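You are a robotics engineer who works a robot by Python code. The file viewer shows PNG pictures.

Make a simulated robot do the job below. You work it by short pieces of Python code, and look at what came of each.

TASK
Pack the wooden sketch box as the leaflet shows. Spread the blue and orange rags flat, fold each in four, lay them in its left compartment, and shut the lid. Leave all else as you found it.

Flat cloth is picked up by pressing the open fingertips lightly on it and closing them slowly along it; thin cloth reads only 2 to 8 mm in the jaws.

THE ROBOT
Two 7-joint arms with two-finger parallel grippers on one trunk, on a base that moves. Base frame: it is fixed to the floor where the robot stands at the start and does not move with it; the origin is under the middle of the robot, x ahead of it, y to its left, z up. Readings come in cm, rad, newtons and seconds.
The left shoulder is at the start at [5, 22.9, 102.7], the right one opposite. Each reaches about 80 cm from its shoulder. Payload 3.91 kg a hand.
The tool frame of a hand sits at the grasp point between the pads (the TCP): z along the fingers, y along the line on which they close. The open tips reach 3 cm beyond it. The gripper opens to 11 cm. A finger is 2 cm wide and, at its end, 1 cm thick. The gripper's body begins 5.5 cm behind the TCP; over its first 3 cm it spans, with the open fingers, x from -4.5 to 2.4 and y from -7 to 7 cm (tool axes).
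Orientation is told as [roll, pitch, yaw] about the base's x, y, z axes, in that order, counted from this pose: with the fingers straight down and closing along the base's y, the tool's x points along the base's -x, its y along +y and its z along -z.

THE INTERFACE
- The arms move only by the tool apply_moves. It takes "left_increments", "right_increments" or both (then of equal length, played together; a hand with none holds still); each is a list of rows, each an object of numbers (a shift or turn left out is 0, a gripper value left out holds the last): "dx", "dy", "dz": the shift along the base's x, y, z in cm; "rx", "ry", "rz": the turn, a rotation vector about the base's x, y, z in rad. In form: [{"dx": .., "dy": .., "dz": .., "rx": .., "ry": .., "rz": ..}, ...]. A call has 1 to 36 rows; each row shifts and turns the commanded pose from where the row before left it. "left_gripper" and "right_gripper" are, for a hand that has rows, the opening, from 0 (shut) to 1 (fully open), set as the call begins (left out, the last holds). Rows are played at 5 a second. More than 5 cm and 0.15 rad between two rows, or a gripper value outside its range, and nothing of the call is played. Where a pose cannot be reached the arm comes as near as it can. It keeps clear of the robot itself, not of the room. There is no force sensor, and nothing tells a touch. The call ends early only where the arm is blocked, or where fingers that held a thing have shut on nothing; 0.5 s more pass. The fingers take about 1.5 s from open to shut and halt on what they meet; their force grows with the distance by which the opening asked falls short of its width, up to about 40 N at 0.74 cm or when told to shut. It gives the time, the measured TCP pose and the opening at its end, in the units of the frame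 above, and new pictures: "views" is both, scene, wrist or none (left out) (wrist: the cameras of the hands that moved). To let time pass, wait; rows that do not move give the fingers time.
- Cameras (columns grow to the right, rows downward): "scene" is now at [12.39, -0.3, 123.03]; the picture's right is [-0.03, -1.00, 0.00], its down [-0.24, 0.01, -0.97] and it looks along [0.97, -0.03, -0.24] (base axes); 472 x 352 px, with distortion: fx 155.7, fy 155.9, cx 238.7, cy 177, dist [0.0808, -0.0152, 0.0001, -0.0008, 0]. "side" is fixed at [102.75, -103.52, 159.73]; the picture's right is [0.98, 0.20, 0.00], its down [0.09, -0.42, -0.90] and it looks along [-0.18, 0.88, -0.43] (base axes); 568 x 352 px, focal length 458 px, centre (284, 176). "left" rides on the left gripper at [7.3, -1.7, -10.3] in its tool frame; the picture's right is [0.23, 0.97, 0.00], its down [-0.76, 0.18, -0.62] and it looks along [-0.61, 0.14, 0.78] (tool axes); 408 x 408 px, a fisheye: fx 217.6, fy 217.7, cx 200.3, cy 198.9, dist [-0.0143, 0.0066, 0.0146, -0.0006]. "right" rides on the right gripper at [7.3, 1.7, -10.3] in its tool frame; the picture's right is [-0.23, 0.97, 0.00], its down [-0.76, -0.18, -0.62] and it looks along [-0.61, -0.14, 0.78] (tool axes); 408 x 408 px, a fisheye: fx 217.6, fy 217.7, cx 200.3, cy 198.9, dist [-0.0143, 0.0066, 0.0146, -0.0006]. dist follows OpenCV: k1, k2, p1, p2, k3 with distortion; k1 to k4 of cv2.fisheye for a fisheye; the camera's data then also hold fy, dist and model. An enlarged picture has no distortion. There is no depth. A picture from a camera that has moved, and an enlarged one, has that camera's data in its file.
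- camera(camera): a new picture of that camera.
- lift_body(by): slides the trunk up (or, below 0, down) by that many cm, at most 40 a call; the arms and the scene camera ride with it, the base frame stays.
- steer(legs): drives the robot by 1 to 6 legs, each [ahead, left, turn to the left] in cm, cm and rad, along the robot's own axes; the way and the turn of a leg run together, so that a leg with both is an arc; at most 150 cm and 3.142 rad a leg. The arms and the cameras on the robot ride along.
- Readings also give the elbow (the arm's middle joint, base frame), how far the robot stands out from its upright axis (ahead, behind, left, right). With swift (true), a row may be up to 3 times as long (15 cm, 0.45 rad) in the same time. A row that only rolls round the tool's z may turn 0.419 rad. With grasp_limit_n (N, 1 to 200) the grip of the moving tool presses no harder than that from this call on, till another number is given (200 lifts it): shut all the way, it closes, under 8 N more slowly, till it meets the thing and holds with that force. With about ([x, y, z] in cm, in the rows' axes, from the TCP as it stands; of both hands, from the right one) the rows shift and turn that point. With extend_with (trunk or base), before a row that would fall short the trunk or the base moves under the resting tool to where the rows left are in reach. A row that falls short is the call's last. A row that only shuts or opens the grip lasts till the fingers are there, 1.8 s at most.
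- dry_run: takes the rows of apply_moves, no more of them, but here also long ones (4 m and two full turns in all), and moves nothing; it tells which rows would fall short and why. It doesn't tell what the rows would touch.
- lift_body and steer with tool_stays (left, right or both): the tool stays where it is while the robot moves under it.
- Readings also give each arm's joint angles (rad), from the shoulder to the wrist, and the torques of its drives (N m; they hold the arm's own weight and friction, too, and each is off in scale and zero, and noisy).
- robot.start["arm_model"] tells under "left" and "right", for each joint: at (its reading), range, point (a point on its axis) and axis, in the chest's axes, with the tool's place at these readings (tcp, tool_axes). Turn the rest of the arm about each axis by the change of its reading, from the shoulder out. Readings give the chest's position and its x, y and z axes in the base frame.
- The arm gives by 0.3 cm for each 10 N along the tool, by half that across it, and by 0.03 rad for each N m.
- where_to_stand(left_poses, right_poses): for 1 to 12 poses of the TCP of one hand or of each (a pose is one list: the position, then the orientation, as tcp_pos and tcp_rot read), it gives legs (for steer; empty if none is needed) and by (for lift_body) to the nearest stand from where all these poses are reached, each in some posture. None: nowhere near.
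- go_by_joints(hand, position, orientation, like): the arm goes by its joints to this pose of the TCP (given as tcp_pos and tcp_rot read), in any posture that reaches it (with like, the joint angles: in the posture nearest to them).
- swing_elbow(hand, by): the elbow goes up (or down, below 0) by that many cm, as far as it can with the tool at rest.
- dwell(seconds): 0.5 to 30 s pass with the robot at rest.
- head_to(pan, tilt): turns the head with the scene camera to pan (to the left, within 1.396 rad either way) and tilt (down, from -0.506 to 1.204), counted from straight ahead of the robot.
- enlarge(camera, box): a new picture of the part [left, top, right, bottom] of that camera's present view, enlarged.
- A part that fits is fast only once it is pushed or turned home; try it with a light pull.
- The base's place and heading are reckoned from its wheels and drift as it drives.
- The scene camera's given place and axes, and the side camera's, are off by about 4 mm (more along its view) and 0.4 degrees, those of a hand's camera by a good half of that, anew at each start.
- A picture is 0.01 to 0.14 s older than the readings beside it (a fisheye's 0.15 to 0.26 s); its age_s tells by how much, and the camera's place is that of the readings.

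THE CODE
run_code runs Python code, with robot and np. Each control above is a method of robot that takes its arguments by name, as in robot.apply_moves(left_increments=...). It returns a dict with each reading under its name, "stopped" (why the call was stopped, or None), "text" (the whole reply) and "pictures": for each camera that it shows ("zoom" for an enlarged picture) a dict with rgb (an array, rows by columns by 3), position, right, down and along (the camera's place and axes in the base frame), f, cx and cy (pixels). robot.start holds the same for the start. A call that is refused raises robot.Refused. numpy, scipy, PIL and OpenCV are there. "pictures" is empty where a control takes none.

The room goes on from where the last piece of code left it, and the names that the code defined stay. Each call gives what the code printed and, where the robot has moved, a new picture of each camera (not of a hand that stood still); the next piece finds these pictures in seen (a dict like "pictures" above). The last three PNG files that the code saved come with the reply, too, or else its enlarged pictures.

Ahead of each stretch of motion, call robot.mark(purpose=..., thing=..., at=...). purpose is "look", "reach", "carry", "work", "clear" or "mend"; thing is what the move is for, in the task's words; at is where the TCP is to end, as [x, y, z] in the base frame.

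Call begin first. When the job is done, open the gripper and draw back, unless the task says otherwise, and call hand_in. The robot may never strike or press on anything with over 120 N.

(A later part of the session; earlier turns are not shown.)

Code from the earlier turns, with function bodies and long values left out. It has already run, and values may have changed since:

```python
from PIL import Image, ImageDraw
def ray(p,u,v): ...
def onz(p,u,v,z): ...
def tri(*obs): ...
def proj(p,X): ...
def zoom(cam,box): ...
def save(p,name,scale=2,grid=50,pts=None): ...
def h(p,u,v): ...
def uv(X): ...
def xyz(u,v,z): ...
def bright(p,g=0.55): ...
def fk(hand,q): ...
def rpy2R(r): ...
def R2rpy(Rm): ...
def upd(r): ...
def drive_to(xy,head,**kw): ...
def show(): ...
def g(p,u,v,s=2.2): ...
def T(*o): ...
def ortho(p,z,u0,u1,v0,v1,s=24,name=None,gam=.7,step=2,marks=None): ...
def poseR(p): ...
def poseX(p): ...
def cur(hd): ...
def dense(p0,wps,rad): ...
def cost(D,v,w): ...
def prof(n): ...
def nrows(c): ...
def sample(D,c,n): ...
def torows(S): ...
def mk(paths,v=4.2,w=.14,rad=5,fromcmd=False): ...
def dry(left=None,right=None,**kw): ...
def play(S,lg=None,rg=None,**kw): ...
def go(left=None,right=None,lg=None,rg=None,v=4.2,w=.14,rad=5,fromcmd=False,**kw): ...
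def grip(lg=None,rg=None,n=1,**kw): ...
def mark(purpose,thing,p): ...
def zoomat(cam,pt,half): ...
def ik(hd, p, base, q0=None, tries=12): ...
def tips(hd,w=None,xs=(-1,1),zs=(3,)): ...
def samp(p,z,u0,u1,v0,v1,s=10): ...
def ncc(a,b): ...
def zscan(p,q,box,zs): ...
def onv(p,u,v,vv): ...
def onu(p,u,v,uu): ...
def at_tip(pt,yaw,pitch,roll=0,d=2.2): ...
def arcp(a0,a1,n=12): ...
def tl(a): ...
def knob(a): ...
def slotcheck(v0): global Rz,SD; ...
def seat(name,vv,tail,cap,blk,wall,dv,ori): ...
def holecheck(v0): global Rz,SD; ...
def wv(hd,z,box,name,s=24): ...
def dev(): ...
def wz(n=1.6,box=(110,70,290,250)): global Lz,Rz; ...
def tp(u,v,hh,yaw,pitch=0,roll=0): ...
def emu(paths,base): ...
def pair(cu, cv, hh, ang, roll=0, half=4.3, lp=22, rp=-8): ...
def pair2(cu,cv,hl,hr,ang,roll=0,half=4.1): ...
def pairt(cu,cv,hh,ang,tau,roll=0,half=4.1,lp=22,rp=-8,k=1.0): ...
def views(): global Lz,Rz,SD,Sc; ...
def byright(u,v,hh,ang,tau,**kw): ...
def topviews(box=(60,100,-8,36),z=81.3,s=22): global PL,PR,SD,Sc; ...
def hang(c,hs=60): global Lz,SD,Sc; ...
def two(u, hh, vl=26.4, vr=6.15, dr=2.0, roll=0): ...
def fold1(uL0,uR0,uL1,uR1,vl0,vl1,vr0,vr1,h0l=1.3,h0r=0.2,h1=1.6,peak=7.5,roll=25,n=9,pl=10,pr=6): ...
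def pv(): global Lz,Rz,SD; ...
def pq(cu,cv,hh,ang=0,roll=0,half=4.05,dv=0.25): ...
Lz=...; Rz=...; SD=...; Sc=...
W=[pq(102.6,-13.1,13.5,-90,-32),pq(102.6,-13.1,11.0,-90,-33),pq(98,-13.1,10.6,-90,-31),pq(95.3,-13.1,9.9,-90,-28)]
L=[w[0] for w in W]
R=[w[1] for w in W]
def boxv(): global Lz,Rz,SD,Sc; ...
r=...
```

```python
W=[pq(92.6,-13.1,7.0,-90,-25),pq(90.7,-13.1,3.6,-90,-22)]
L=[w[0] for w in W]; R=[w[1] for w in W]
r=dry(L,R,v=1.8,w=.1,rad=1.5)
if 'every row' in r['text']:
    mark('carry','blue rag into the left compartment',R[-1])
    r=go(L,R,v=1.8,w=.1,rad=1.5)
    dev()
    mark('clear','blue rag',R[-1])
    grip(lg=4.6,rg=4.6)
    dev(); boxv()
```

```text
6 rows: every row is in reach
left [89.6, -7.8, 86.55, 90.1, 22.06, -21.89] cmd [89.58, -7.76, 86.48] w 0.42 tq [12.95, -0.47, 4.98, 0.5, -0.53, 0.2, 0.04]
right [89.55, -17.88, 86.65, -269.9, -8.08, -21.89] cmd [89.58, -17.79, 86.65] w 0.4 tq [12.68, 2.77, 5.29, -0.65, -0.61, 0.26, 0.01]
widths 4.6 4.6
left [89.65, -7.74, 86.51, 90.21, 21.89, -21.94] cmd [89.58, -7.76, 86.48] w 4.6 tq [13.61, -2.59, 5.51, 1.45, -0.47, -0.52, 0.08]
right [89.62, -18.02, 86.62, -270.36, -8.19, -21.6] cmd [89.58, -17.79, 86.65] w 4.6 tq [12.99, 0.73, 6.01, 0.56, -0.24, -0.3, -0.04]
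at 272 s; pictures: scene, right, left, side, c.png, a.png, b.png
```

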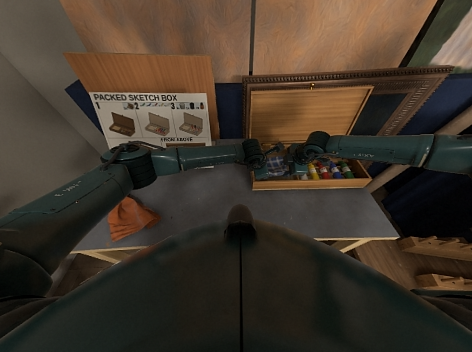

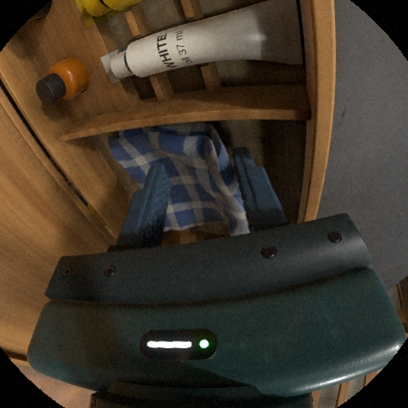

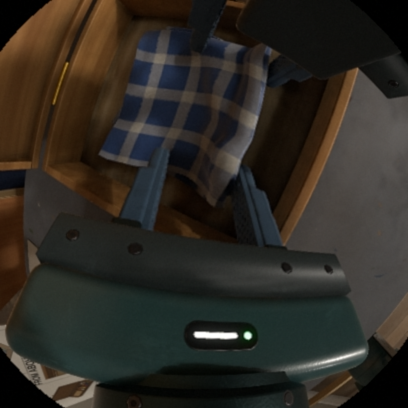

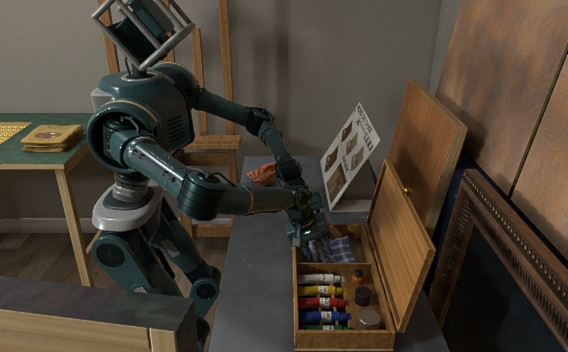

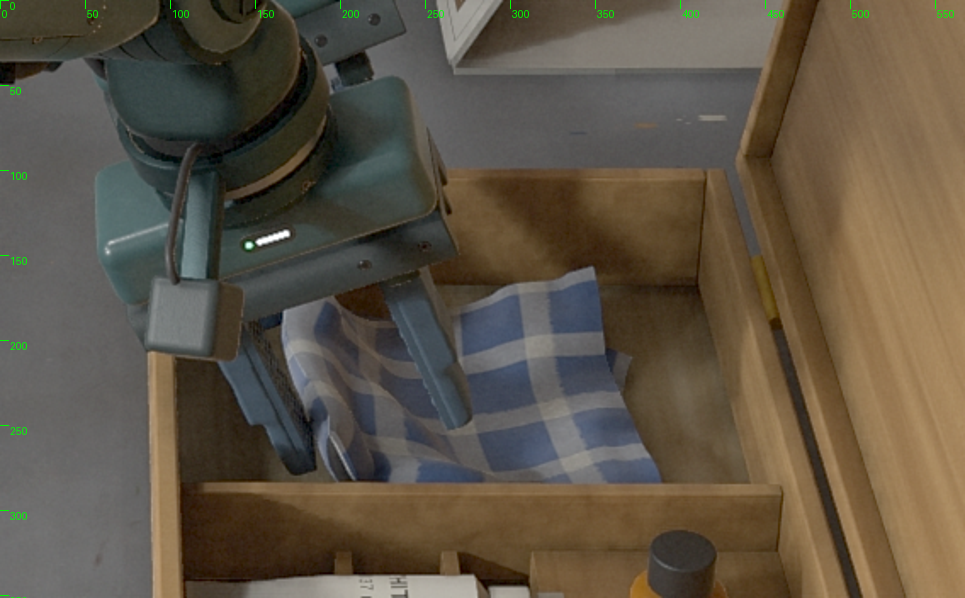

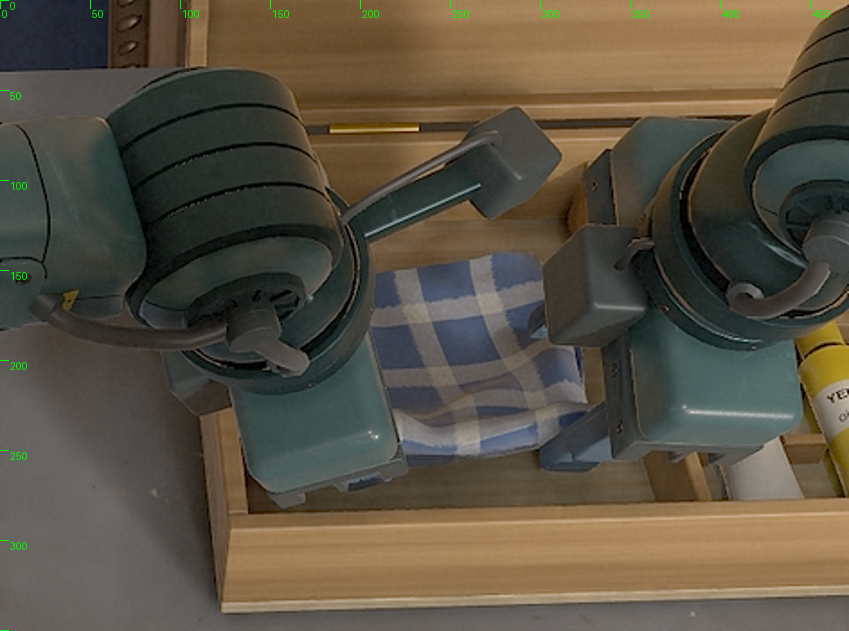

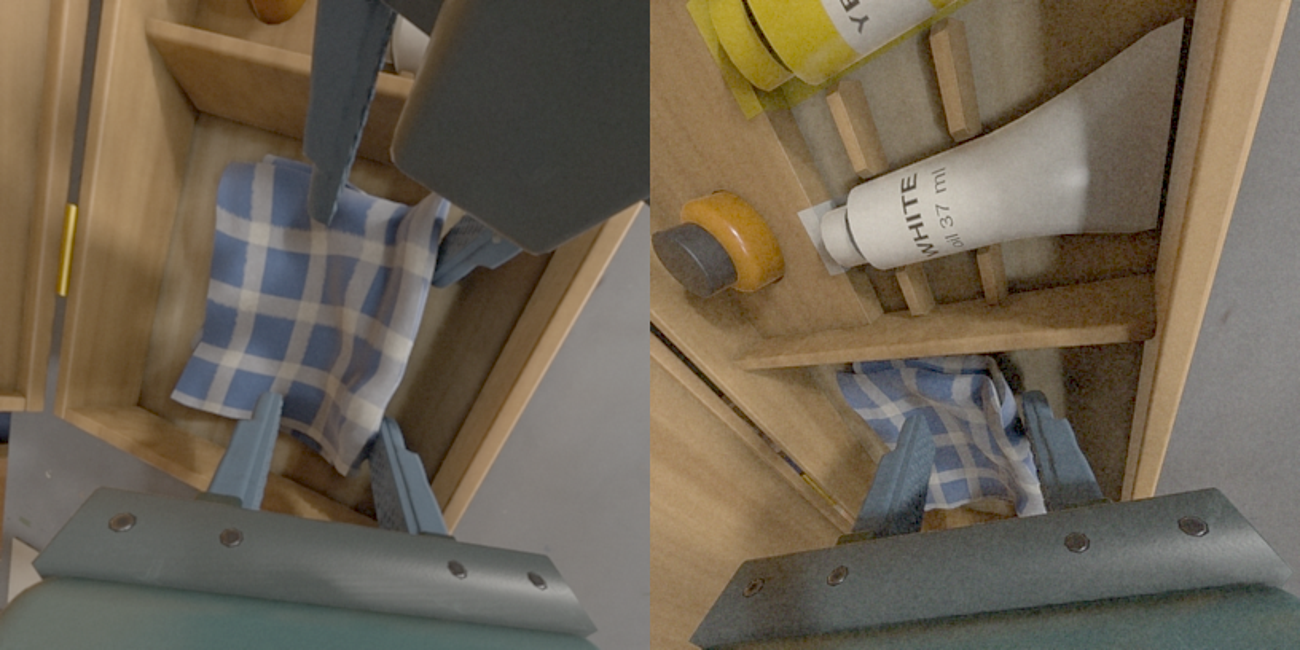

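```python
W=[pq(89.0,-13.1,5.0,-90,-22),pq(87.4,-13.1,9.0,-90,-20)]
L=[w[0] for w in W]+[tp(85,-2,14,90,14,-10)]; R=[w[1] for w in W]+[tp(85,-18,14,-255,-4,-10)]
r=dry(L,R,v=2.4,w=.12,rad=2)
if 'every row' in r['text']:
    mark('clear','blue rag',R[-1])
    r=go(L,R,v=2.4,w=.12,rad=2)
    dev(); boxv()
```

```text
8 rows: every row is in reach
left [84.47, -1.3, 97.26, 89.93, 13.81, -9.68] cmd [84.48, -1.29, 97.17] w 4.6 tq [13.13, -1.31, 5.85, 0.42, -0.35, -0.4, 0.09]
right [84.56, -18.27, 97.29, -255.01, -4.13, -10.03] cmd [84.55, -18.33, 97.25] w 4.6 tq [11.54, -0.7, 6.19, -0.06, -0.22, -0.28, 0.04]
at 274 s; pictures: scene, right, left, side, c.png, a.png, b.png
```

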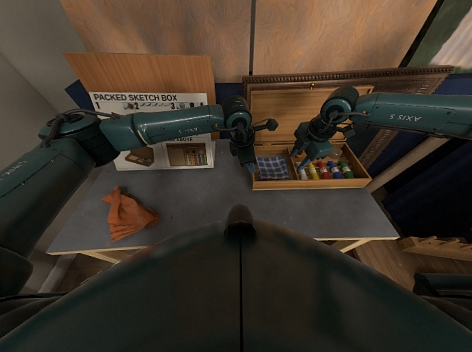

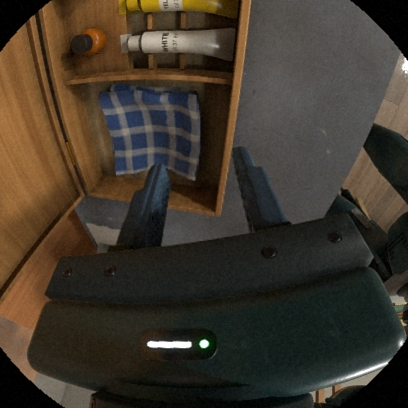

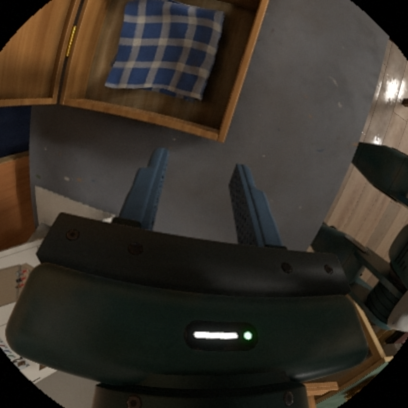

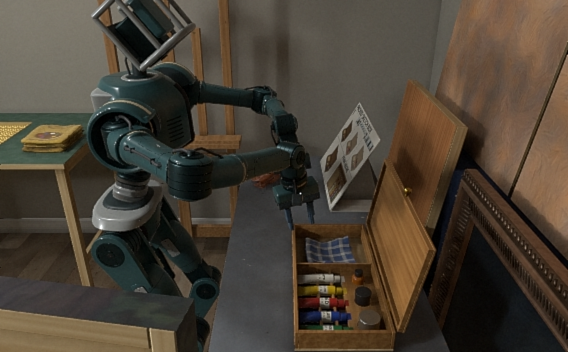

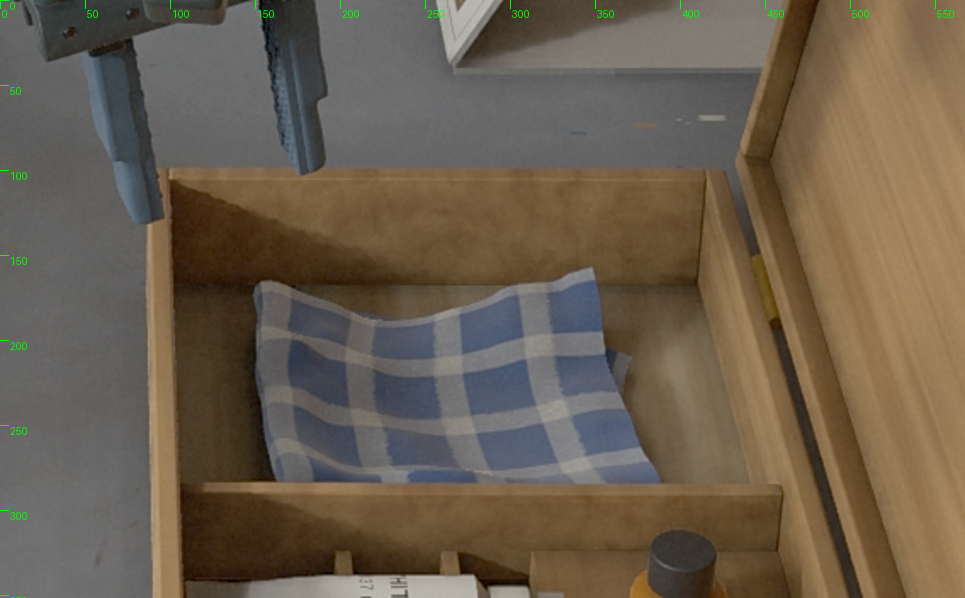

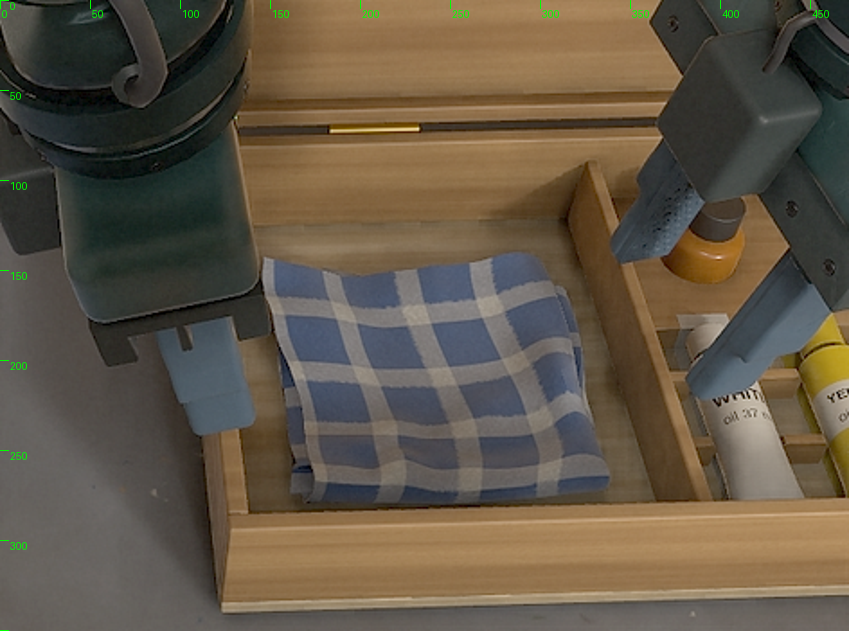

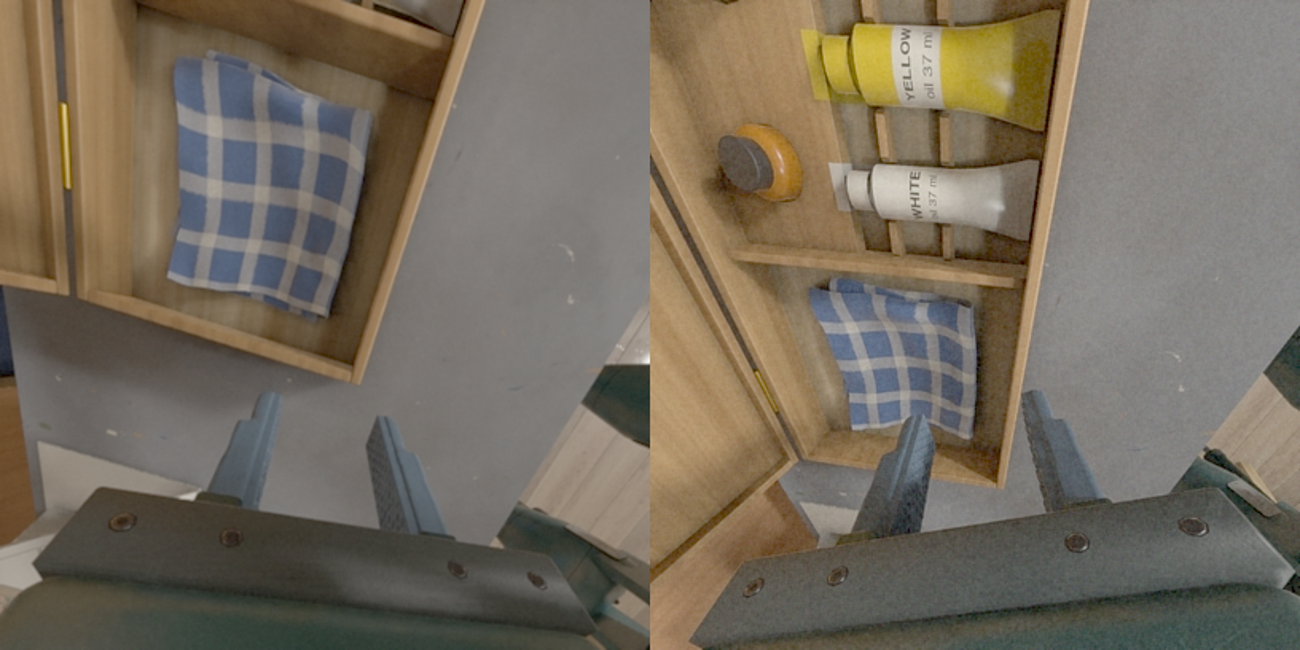

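```python
Sc=zoomat('scene',(78,42,82),42); save(bright(Sc,.6),'a.png',2.2)
ortho(Sc,81.3,62,96,24,60,s=26,name='b.png',gam=.6)
SD=zoomat('side',(77,42,82),34); save(bright(SD,.6),'c.png',1.9)
print(Sc['position'],uv(Sc['position']))
```

```text
[ 46.49  14.09 134.21] [ 48.4    4.21 134.21]
at 274 s; pictures: a.png, b.png, c.png
```

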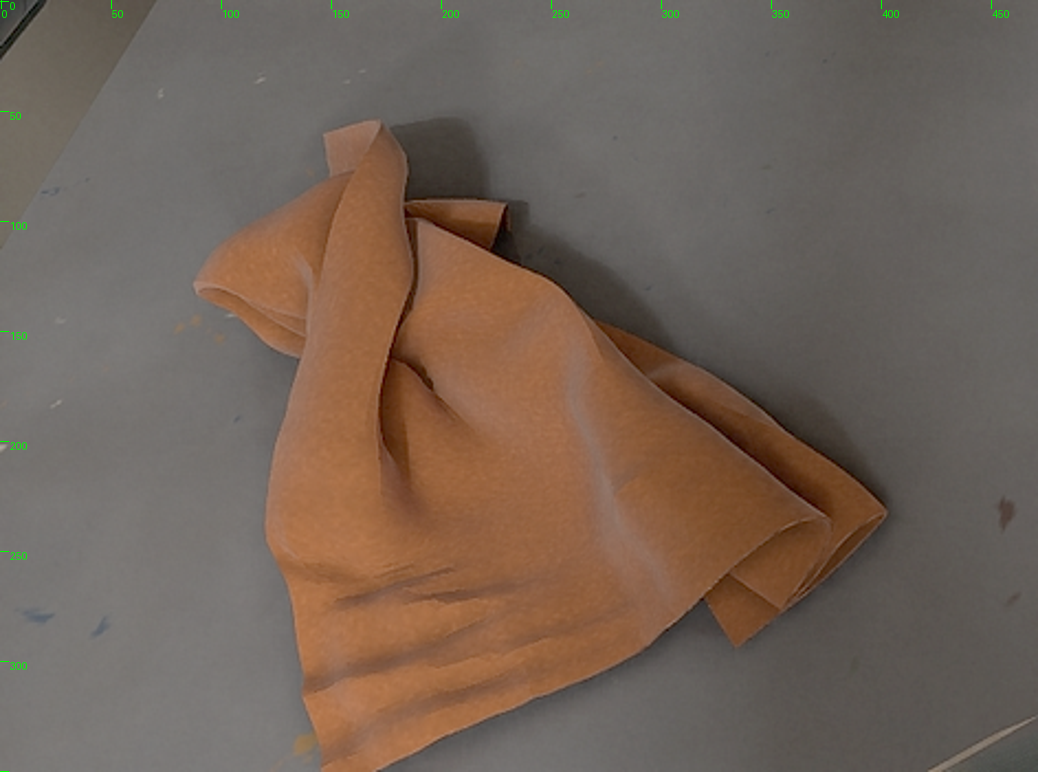

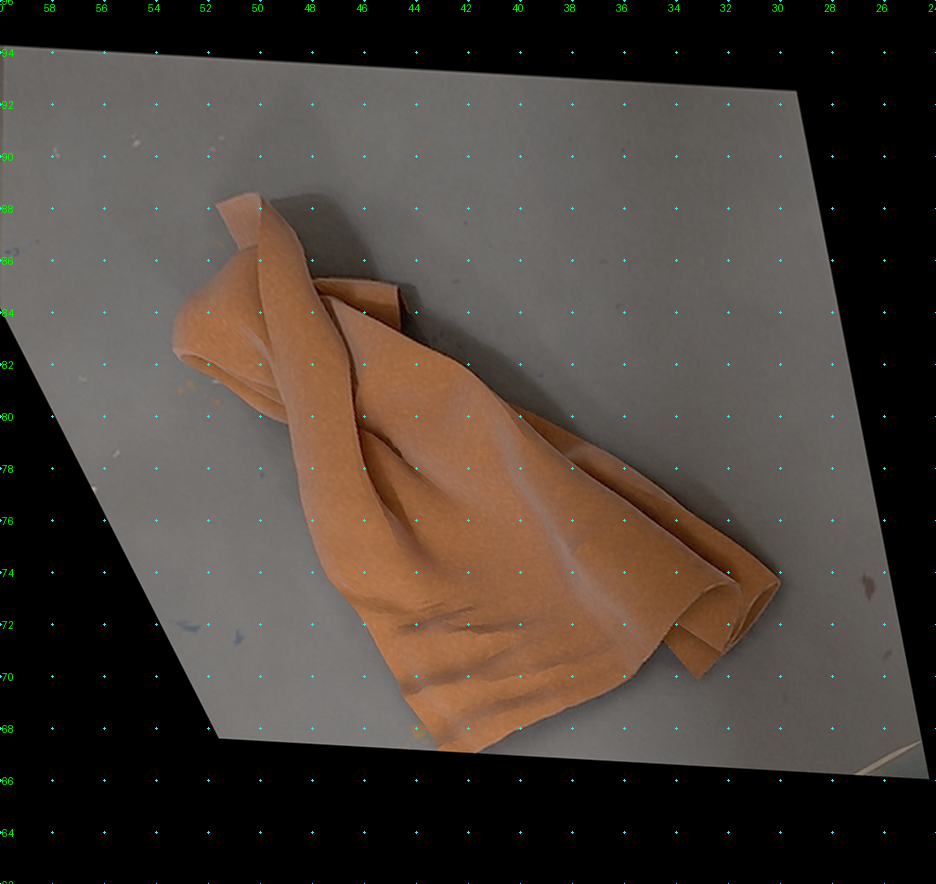

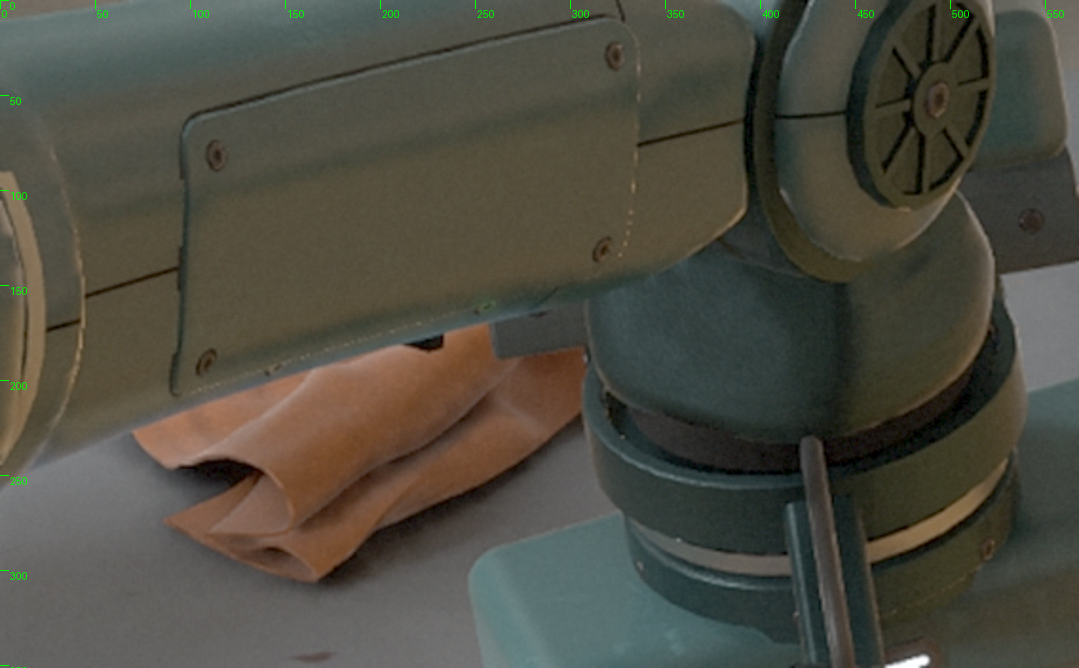

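```python
Sc=zoomat('scene',(70,38,81),28); save(bright(Sc,.6),'a.png',2.2)
ortho(Sc,80.5,62,80,27,49,s=40,name='b.png',gam=.6,step=1)
for yawr,pit in [(-90,20),(-90,35),(-70,30),(-110,30),(-130,30)]:
    print(yawr,pit,end=' ')
    r=dry([tp(80,25,14,105,8),tp(68,42,6,120,5),tp(68,50,14,110,5)],[tp(80,0,14,-170,5),tp(73,24,10,yawr,pit),tp(70.5,33,0.2,yawr,pit)])
```

```text
-90 20 26 rows: right hand would fall short: row 25, 26 (row 25: joint 2 at its end (1 is at the shoulder); short by 1.2 cm and 0.0 rad; no clear posture reaches the last pose from here; it does with the base 7.1 cm ahead and 7.1 to the left; it does with the tool turned by [0.14, 0.209, 0.07] rad about the base axes; with extend_with the robot looks for a place from which the rows are in reach)
-90 35 26 rows: every row is in reach
-70 30 28 rows: every row is in reach
-110 30 24 rows: every row is in reach
-130 30 22 rows: right hand would fall short: row 22 (row 22: the arm would meet the robot's body; short by 1.4 cm and 0.0 rad; no clear posture reaches the last pose from here; it does with the base 7.1 cm ahead and 7.1 to the left; it does with the tool turned by [0.105, 0.192, 0.14] rad about the base axes; with extend_with the robot looks for a place from which the rows are in reach)
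at 274 s; pictures: scene, side, a.png, b.png
```

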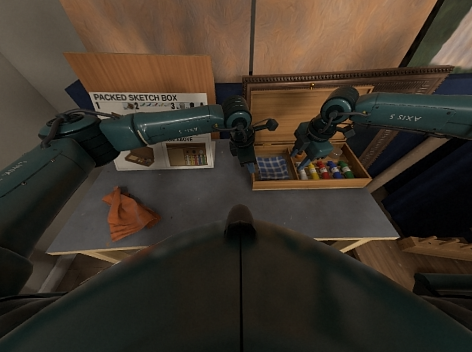

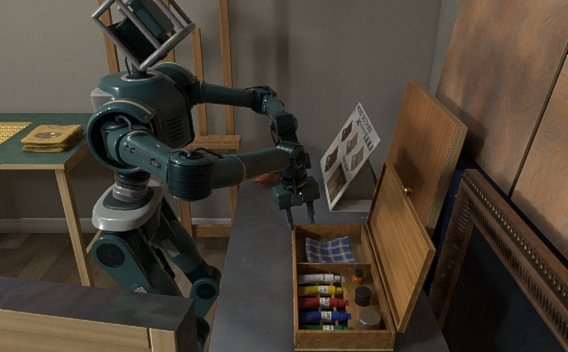

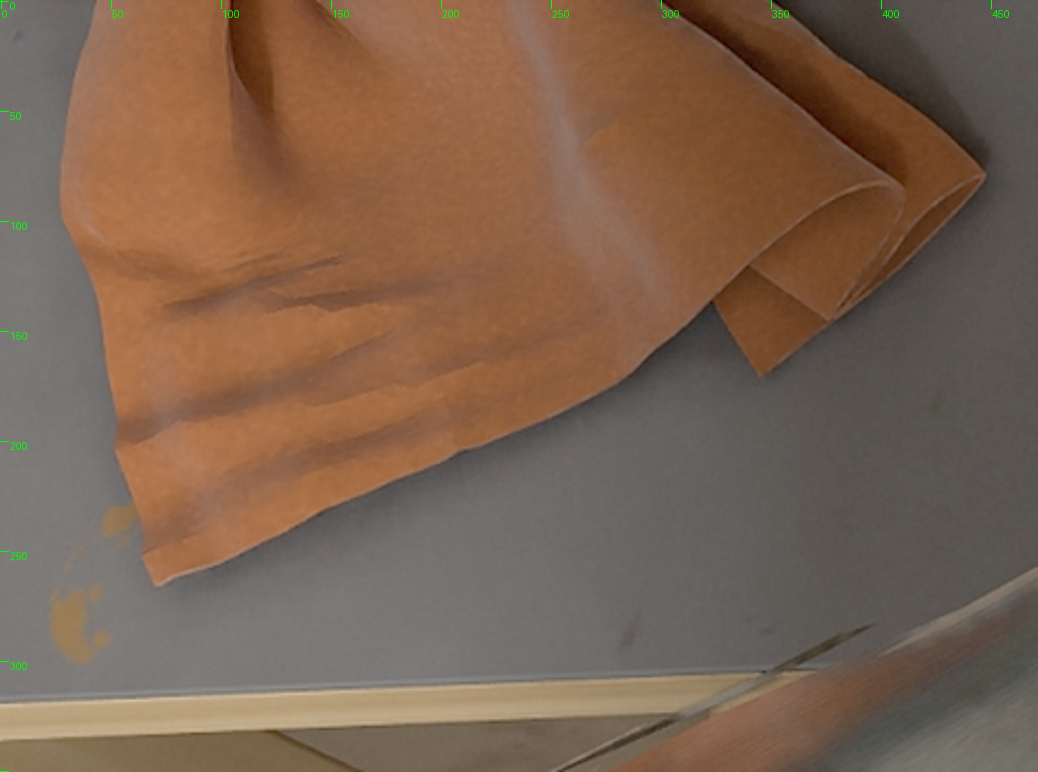

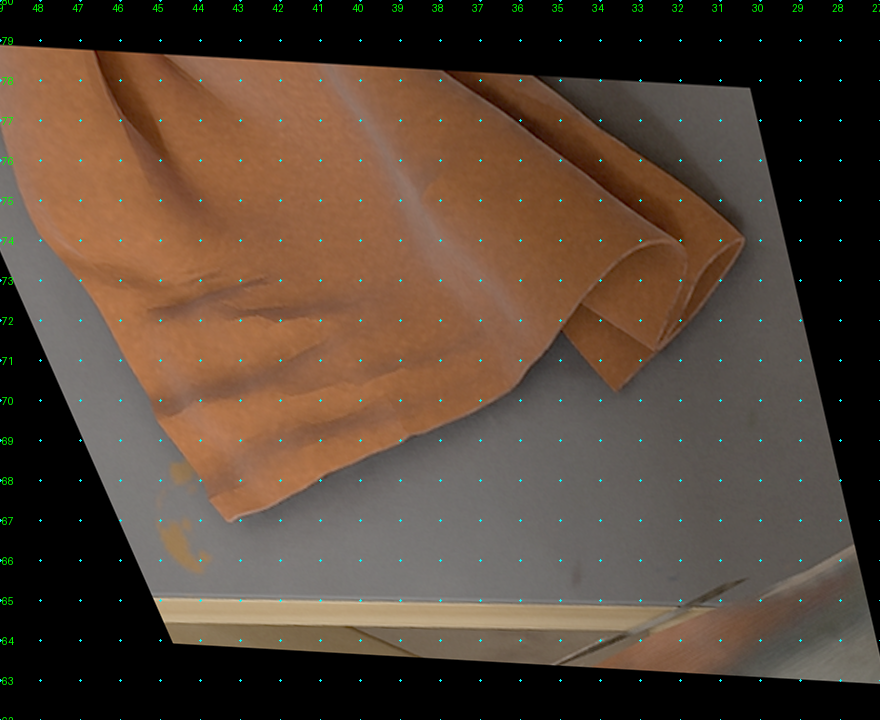

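```python
for yawr,pit in [(-270,-35),(-270,-28),(-255,-35),(-285,-35)]:
    print(yawr,pit,end=' ')
    r=dry([tp(80,25,14,85,8),tp(68,42,6,75,5),tp(80,41,16,90,10)],[tp(78,0,14,-265,-15),tp(72,24,8,yawr,pit),tp(70.5,33,0.4,yawr,pit)])
r=dry([tp(80,22,14,85,8),tp(69.5,41,9,77,5),tp(67.7,43.2,3.5,75,5),tp(67.7,43.2,-.2,75,5)],[tp(80,-6,14,-262,-12),tp(76,6,12,-268,-22)])
```

```text
-270 -35 17 rows: every row is in reach
-270 -28 17 rows: right hand would fall short: row 17 (row 17: the arm would meet the robot's body; short by 0.9 cm and 0.0 rad; another posture of the arm reaches the last pose; with extend_with the robot looks for a place from which the rows are in reach)
-255 -35 17 rows: every row is in reach
-285 -35 17 rows: right hand would fall short: row 14, 15, 16, 17 (row 14: the arm would meet the robot's body; short by 0.4 cm and 0.0 rad; another posture of the arm reaches the last pose; with extend_with the robot looks for a place from which the rows are in reach)
15 rows: every row is in reach
at 274 s; pictures: scene, side
```

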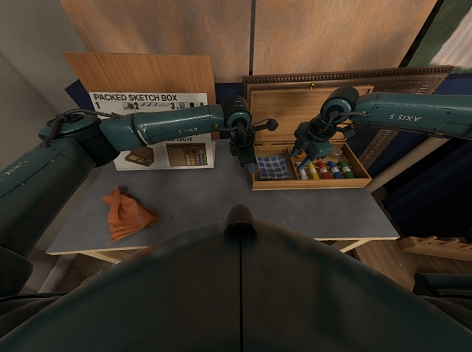

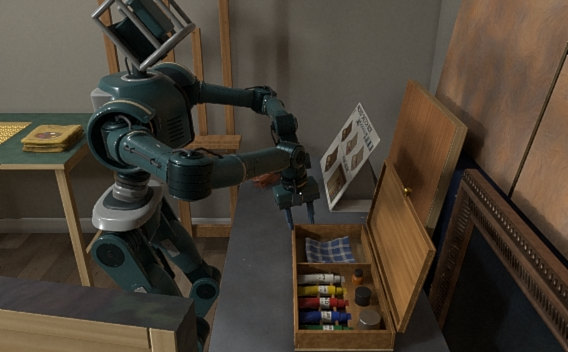

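```python
L=[tp(80,22,14,85,8),tp(69.5,41,9,77,5),tp(67.7,43.2,4.0,75,5)]; R=[tp(80,-6,14,-262,-12),tp(75,8,11,-265,-25)]
mark('reach','orange rag, top corner',L[-1])
r=go(L,R,lg=3.6,rg=3.8,v=4.2,rad=4)
dev()
PL=wv('left',80.6,(62,90,26,52),'a.png',s=34)
SD=zoomat('side',(74,40,82),36); save(bright(SD,.6),'c.png',1.7)
Lz=zoom('left',[80,10,320,250]); save(bright(Lz,.55),'b.png',1.8)
```

```text
left [67.78, 43.42, 87.28, 75.03, 5.1, -0.29] cmd [67.77, 43.45, 87.29] w 3.6 tq [4.38, 4.74, 4.54, 0.95, -0.16, -0.05, 0.14]
right [75.08, 6.78, 94.07, -264.8, -24.81, -0.11] cmd [75.11, 6.74, 94.02] w 3.8 tq [12.34, 0.47, 6.25, 0.72, 0.0, -0.42, -0.02]
at 278 s; pictures: scene, right, left, side, a.png, c.png, b.png
```

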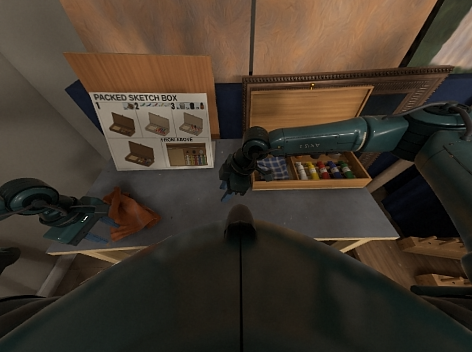

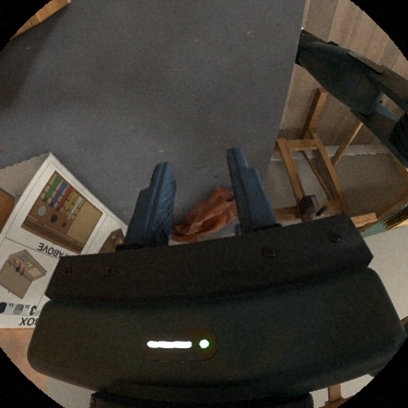

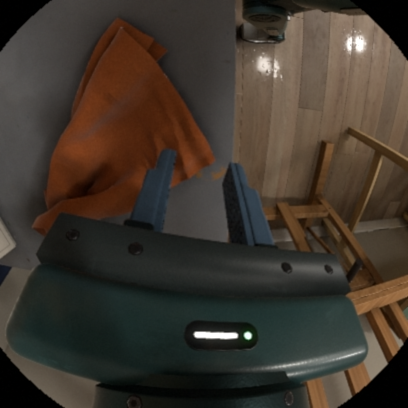

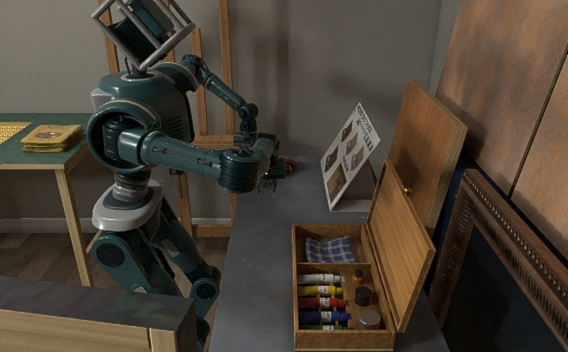

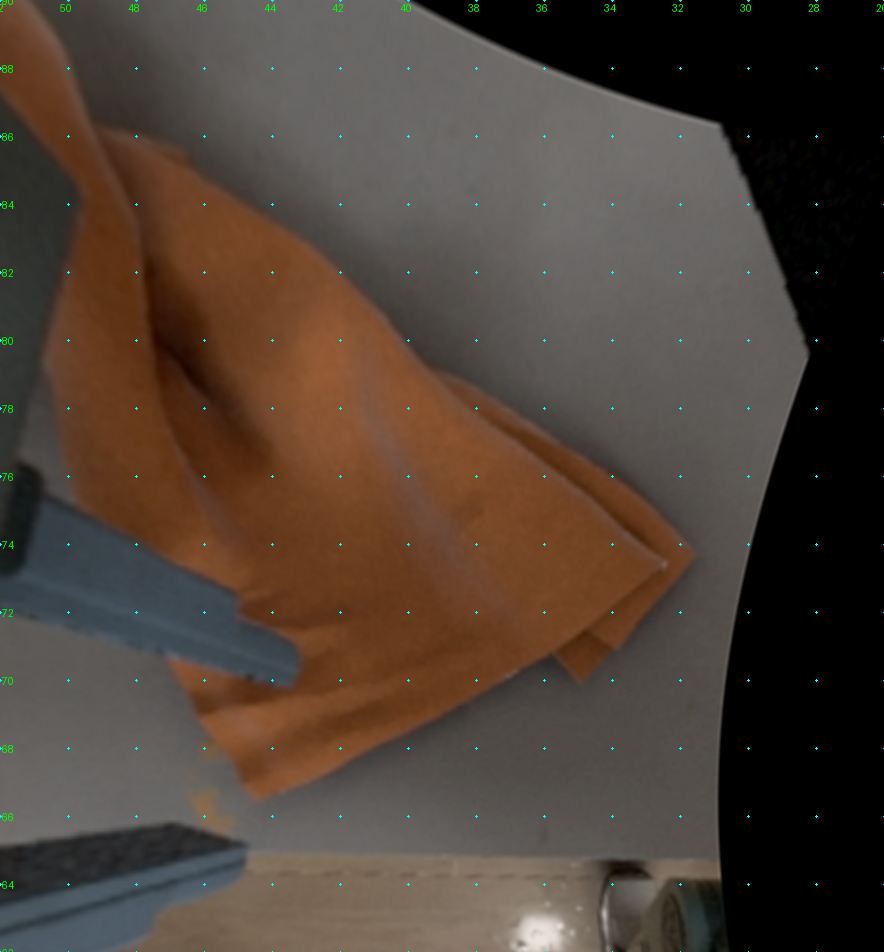

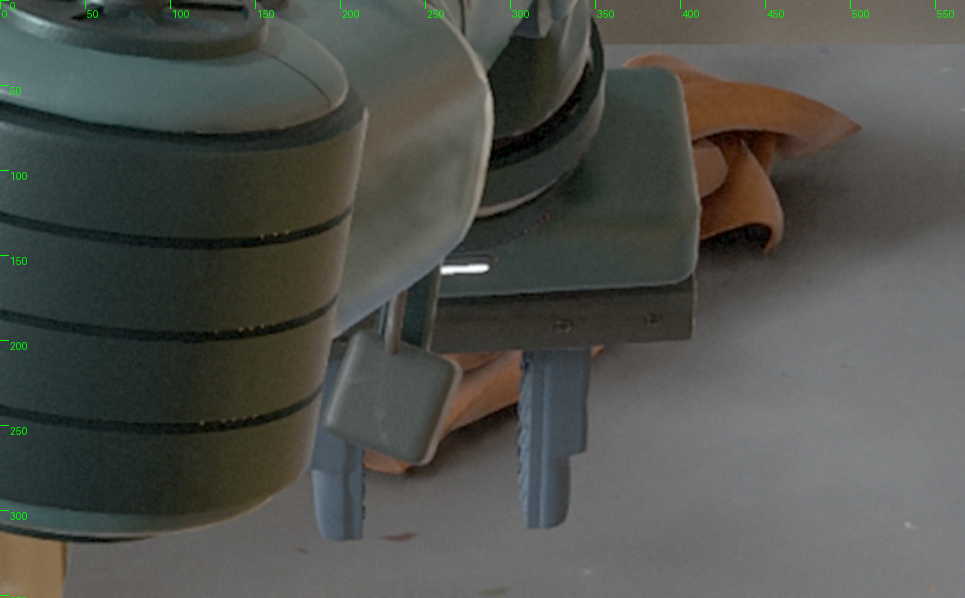

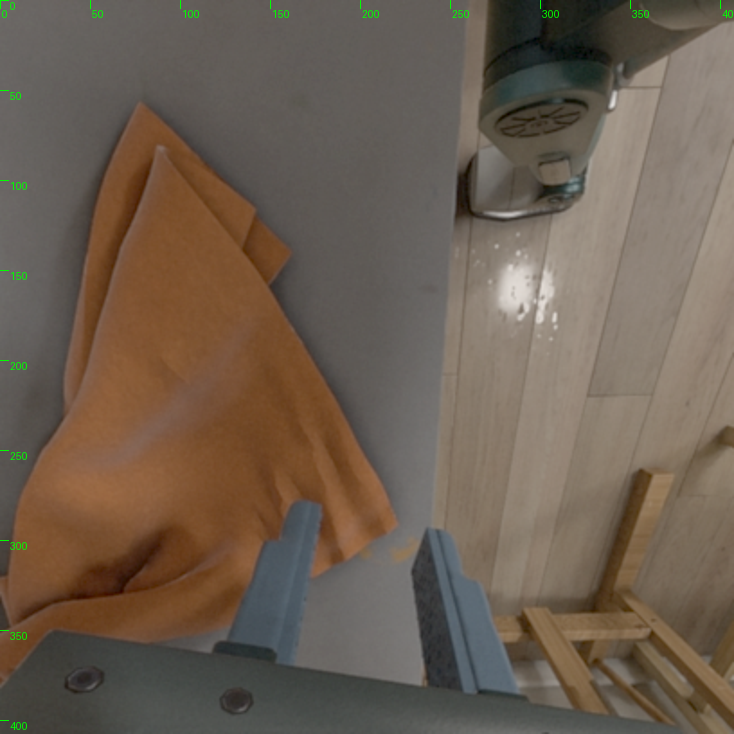

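```python
P=tp(68.3,43.9,-0.15,75,5)
mark('reach','orange rag, top corner',P)
r=go([tp(68.3,43.9,2,75,5),P],v=2.2,rad=1)
dev()
dz=cur('left')[2]-P[2]; print('press',dz)
if 0.1<dz<0.5:
    grip(lg=0,grasp_limit_n=7.5); grip(lg=0,grasp_limit_n=200)
Lz=zoom('left',[100,40,300,240]); save(bright(Lz,.55),'b.png',1.8)
```

```text
left [68.45, 44.13, 83.34, 75.03, 4.81, -0.11] cmd [68.37, 44.15, 83.14] w 3.6 tq [2.71, 4.6, 2.8, 0.81, -0.15, -0.17, 0.08]
right [75.06, 6.75, 94.09, -264.8, -24.81, -0.17] cmd [75.11, 6.74, 94.02] w 3.8 tq [11.63, -0.32, 6.18, 0.65, -0.04, -0.46, -0.01]
press 0.20141590572477241
widths 0.28 3.8
widths 0.25 3.8
at 283 s; pictures: scene, left, side, b.png
```

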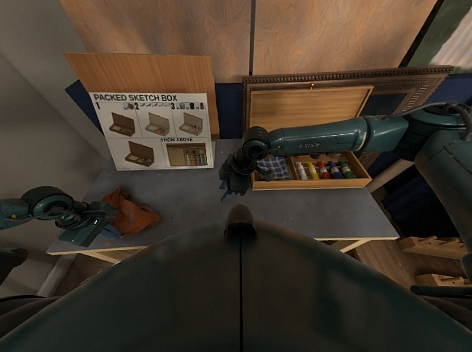

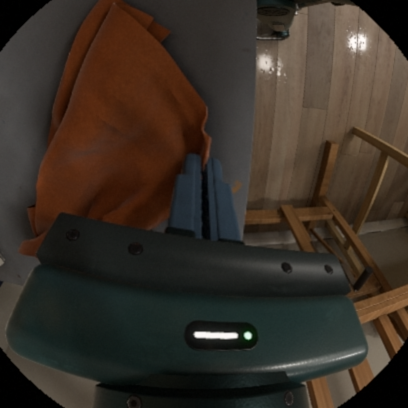

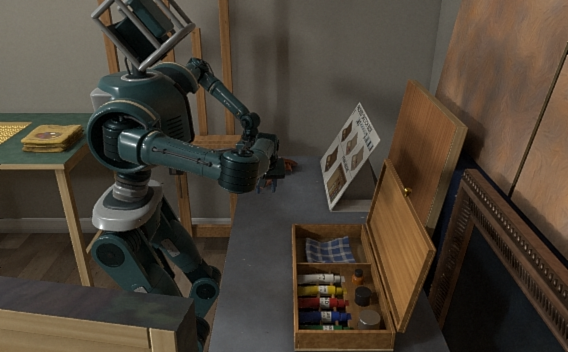

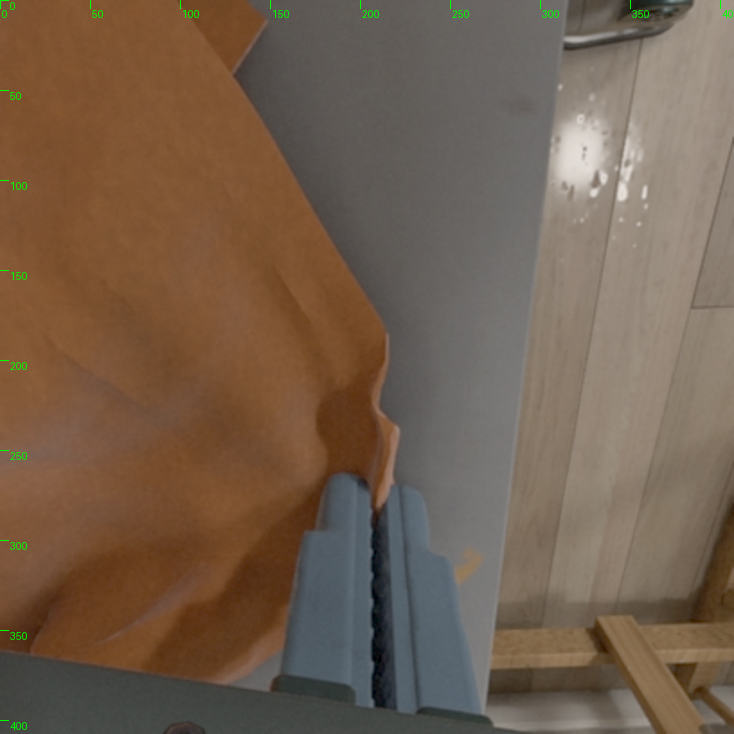

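```python
L=[tp(69.5,43.5,5,77,6),tp(73,42,11.5,82,8),tp(78.5,40,14.5,88,10)]; R=[tp(72.5,17,8,-263,-32),tp(70.8,27,5,-262,-35)]
r=dry(L,R,v=3,rad=3)
if 'every row' in r['text']:
    mark('work','orange rag, spread',L[-1])
    r=go(L,R,v=3,rad=3)
    dev()
    PL=wv('left',80.6,(62,90,24,50),'t1.png',s=24); PR=wv('right',80.6,(62,90,24,50),'t2.png',s=24)
    Image.fromarray(np.hstack([np.array(Image.open('t1.png')),np.array(Image.open('t2.png'))])).save('a.png')
    Lz=zoom('left',[80,10,380,310]); Rz=zoom('right',[80,60,320,300])
    im=np.hstack([bright(Lz,.5)['rgb'],bright(Rz,.5)['rgb']]); Image.fromarray(im).resize((1300,650),Image.BICUBIC).save('b.png')
    Sc=zoomat('scene',(75,38,86),45); save(bright(Sc,.6),'c.png',1.8)
```

```text
9 rows: every row is in reach
left [78.37, 40.64, 97.52, 88.09, 10.31, 0.23] cmd [78.52, 40.52, 97.75] w 0.25 tq [6.79, 2.24, 5.74, 0.1, 0.07, -0.3, 0.1]
right [71.03, 25.32, 87.73, -261.88, -35.01, -0.11] cmd [71.04, 25.3, 87.76] w 3.8 tq [11.17, -1.9, 6.22, 1.87, 0.04, -0.59, 0.0]
at 286 s; pictures: scene, right, left, side, a.png, b.png, c.png
```

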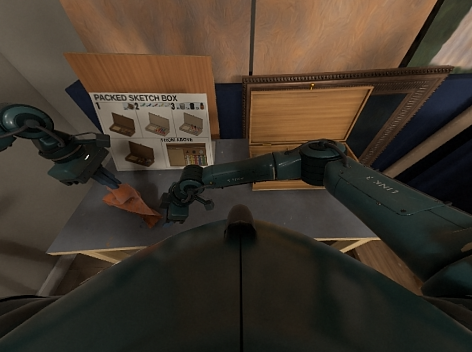

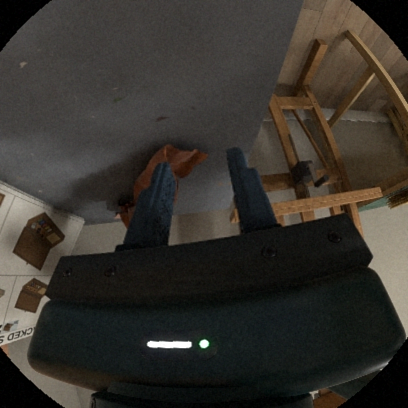

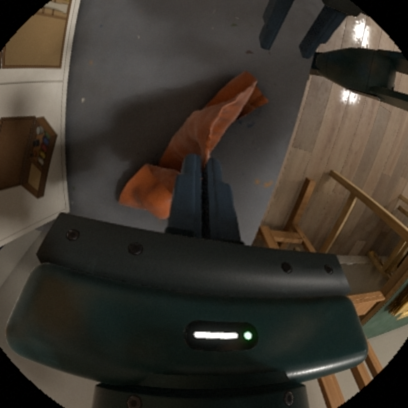

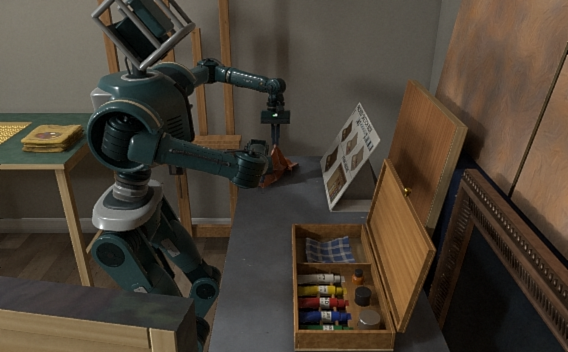

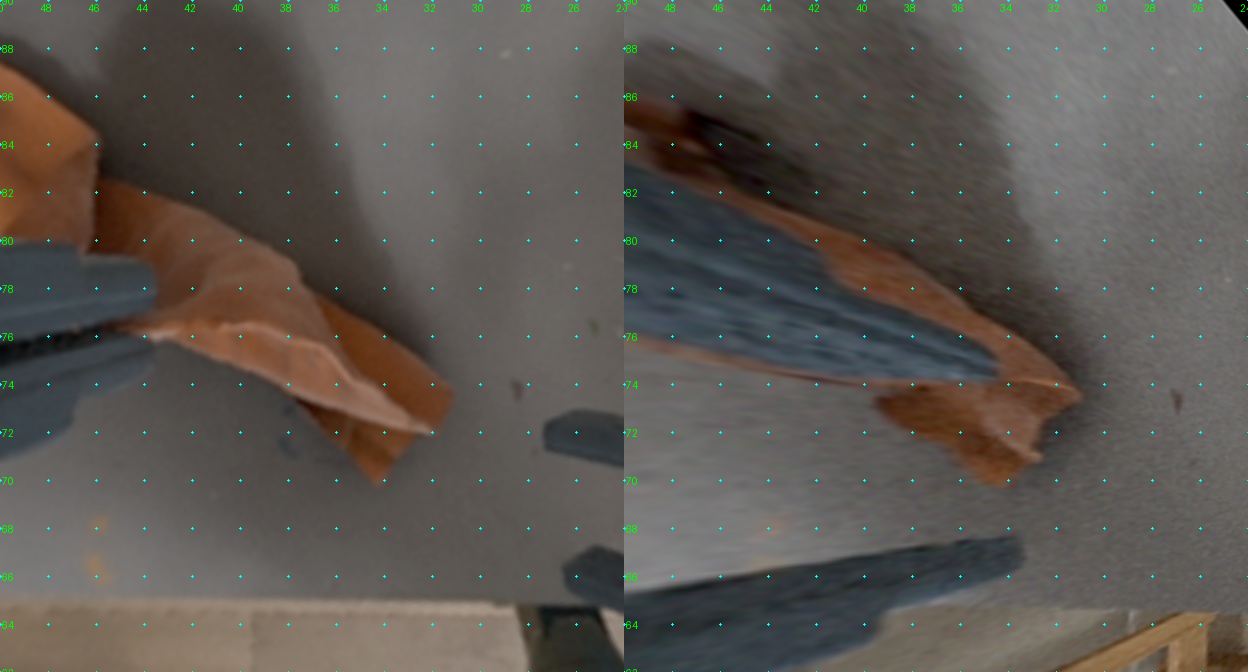

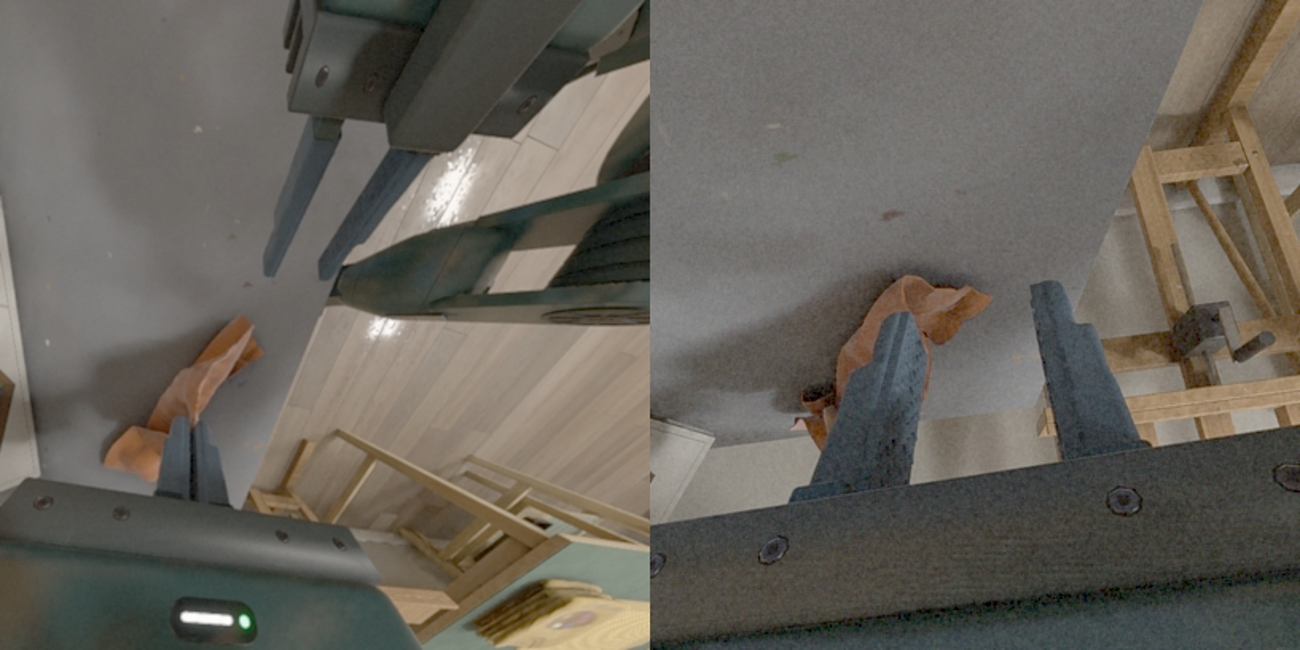

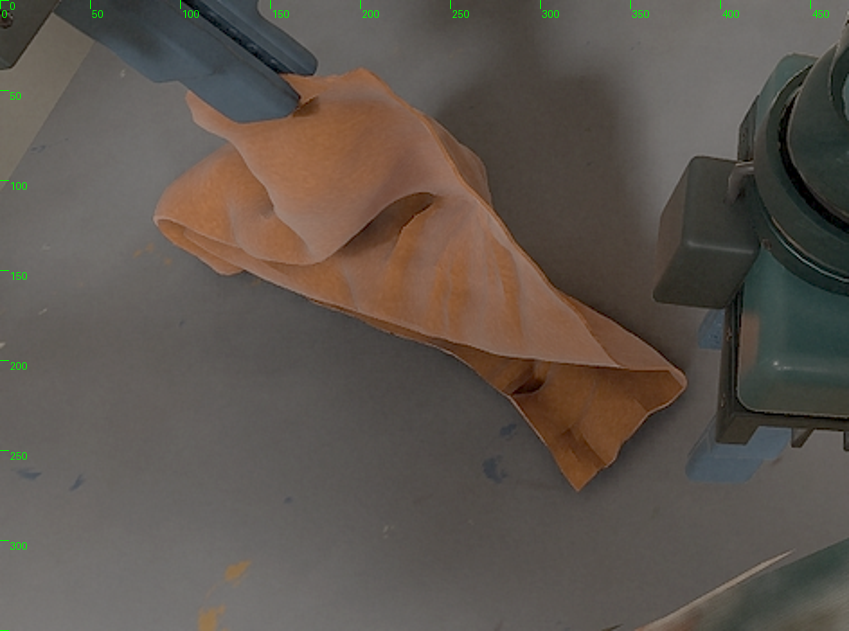

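```python
L=[tp(82,39.5,16.0,90,10)]; R=[tp(70.4,31.0,3.2,-264,-35)]
r=dry(L,R,v=2,rad=1)
if 'every row' in r['text']:
    mark('reach','orange rag, second corner',R[-1])
    r=go(L,R,v=2,rad=1)
    dev()
    PL=wv('left',80.6,(62,84,24,46),'t1.png',s=28); PR=wv('right',80.6,(62,84,24,46),'t2.png',s=28)
    Image.fromarray(np.hstack([np.array(Image.open('t1.png')),np.array(Image.open('t2.png'))])).save('a.png')
    Lz=zoom('left',[180,20,320,160]); Rz=zoom('right',[120,80,280,240])
    im=np.hstack([bright(Lz,.5)['rgb'],bright(Rz,.5)['rgb']]); Image.fromarray(im).resize((1300,650),Image.BICUBIC).save('b.png')
    Sc=zoomat('scene',(73,35,83),32); save(bright(Sc,.6),'c.png',1.8)
```

```text
4 rows: every row is in reach
left [82.05, 40.01, 99.2, 89.93, 9.91, 0.29] cmd [82.0, 40.02, 99.25] w 0.25 tq [8.78, 2.02, 5.92, 0.07, -0.05, -0.3, 0.12]
right [70.58, 29.23, 85.9, -263.71, -35.01, 0.0] cmd [70.58, 29.29, 85.96] w 3.8 tq [11.07, -3.47, 5.9, 1.47, 0.08, -0.63, -0.05]
at 287 s; pictures: scene, right, left, side, a.png, b.png, c.png
```

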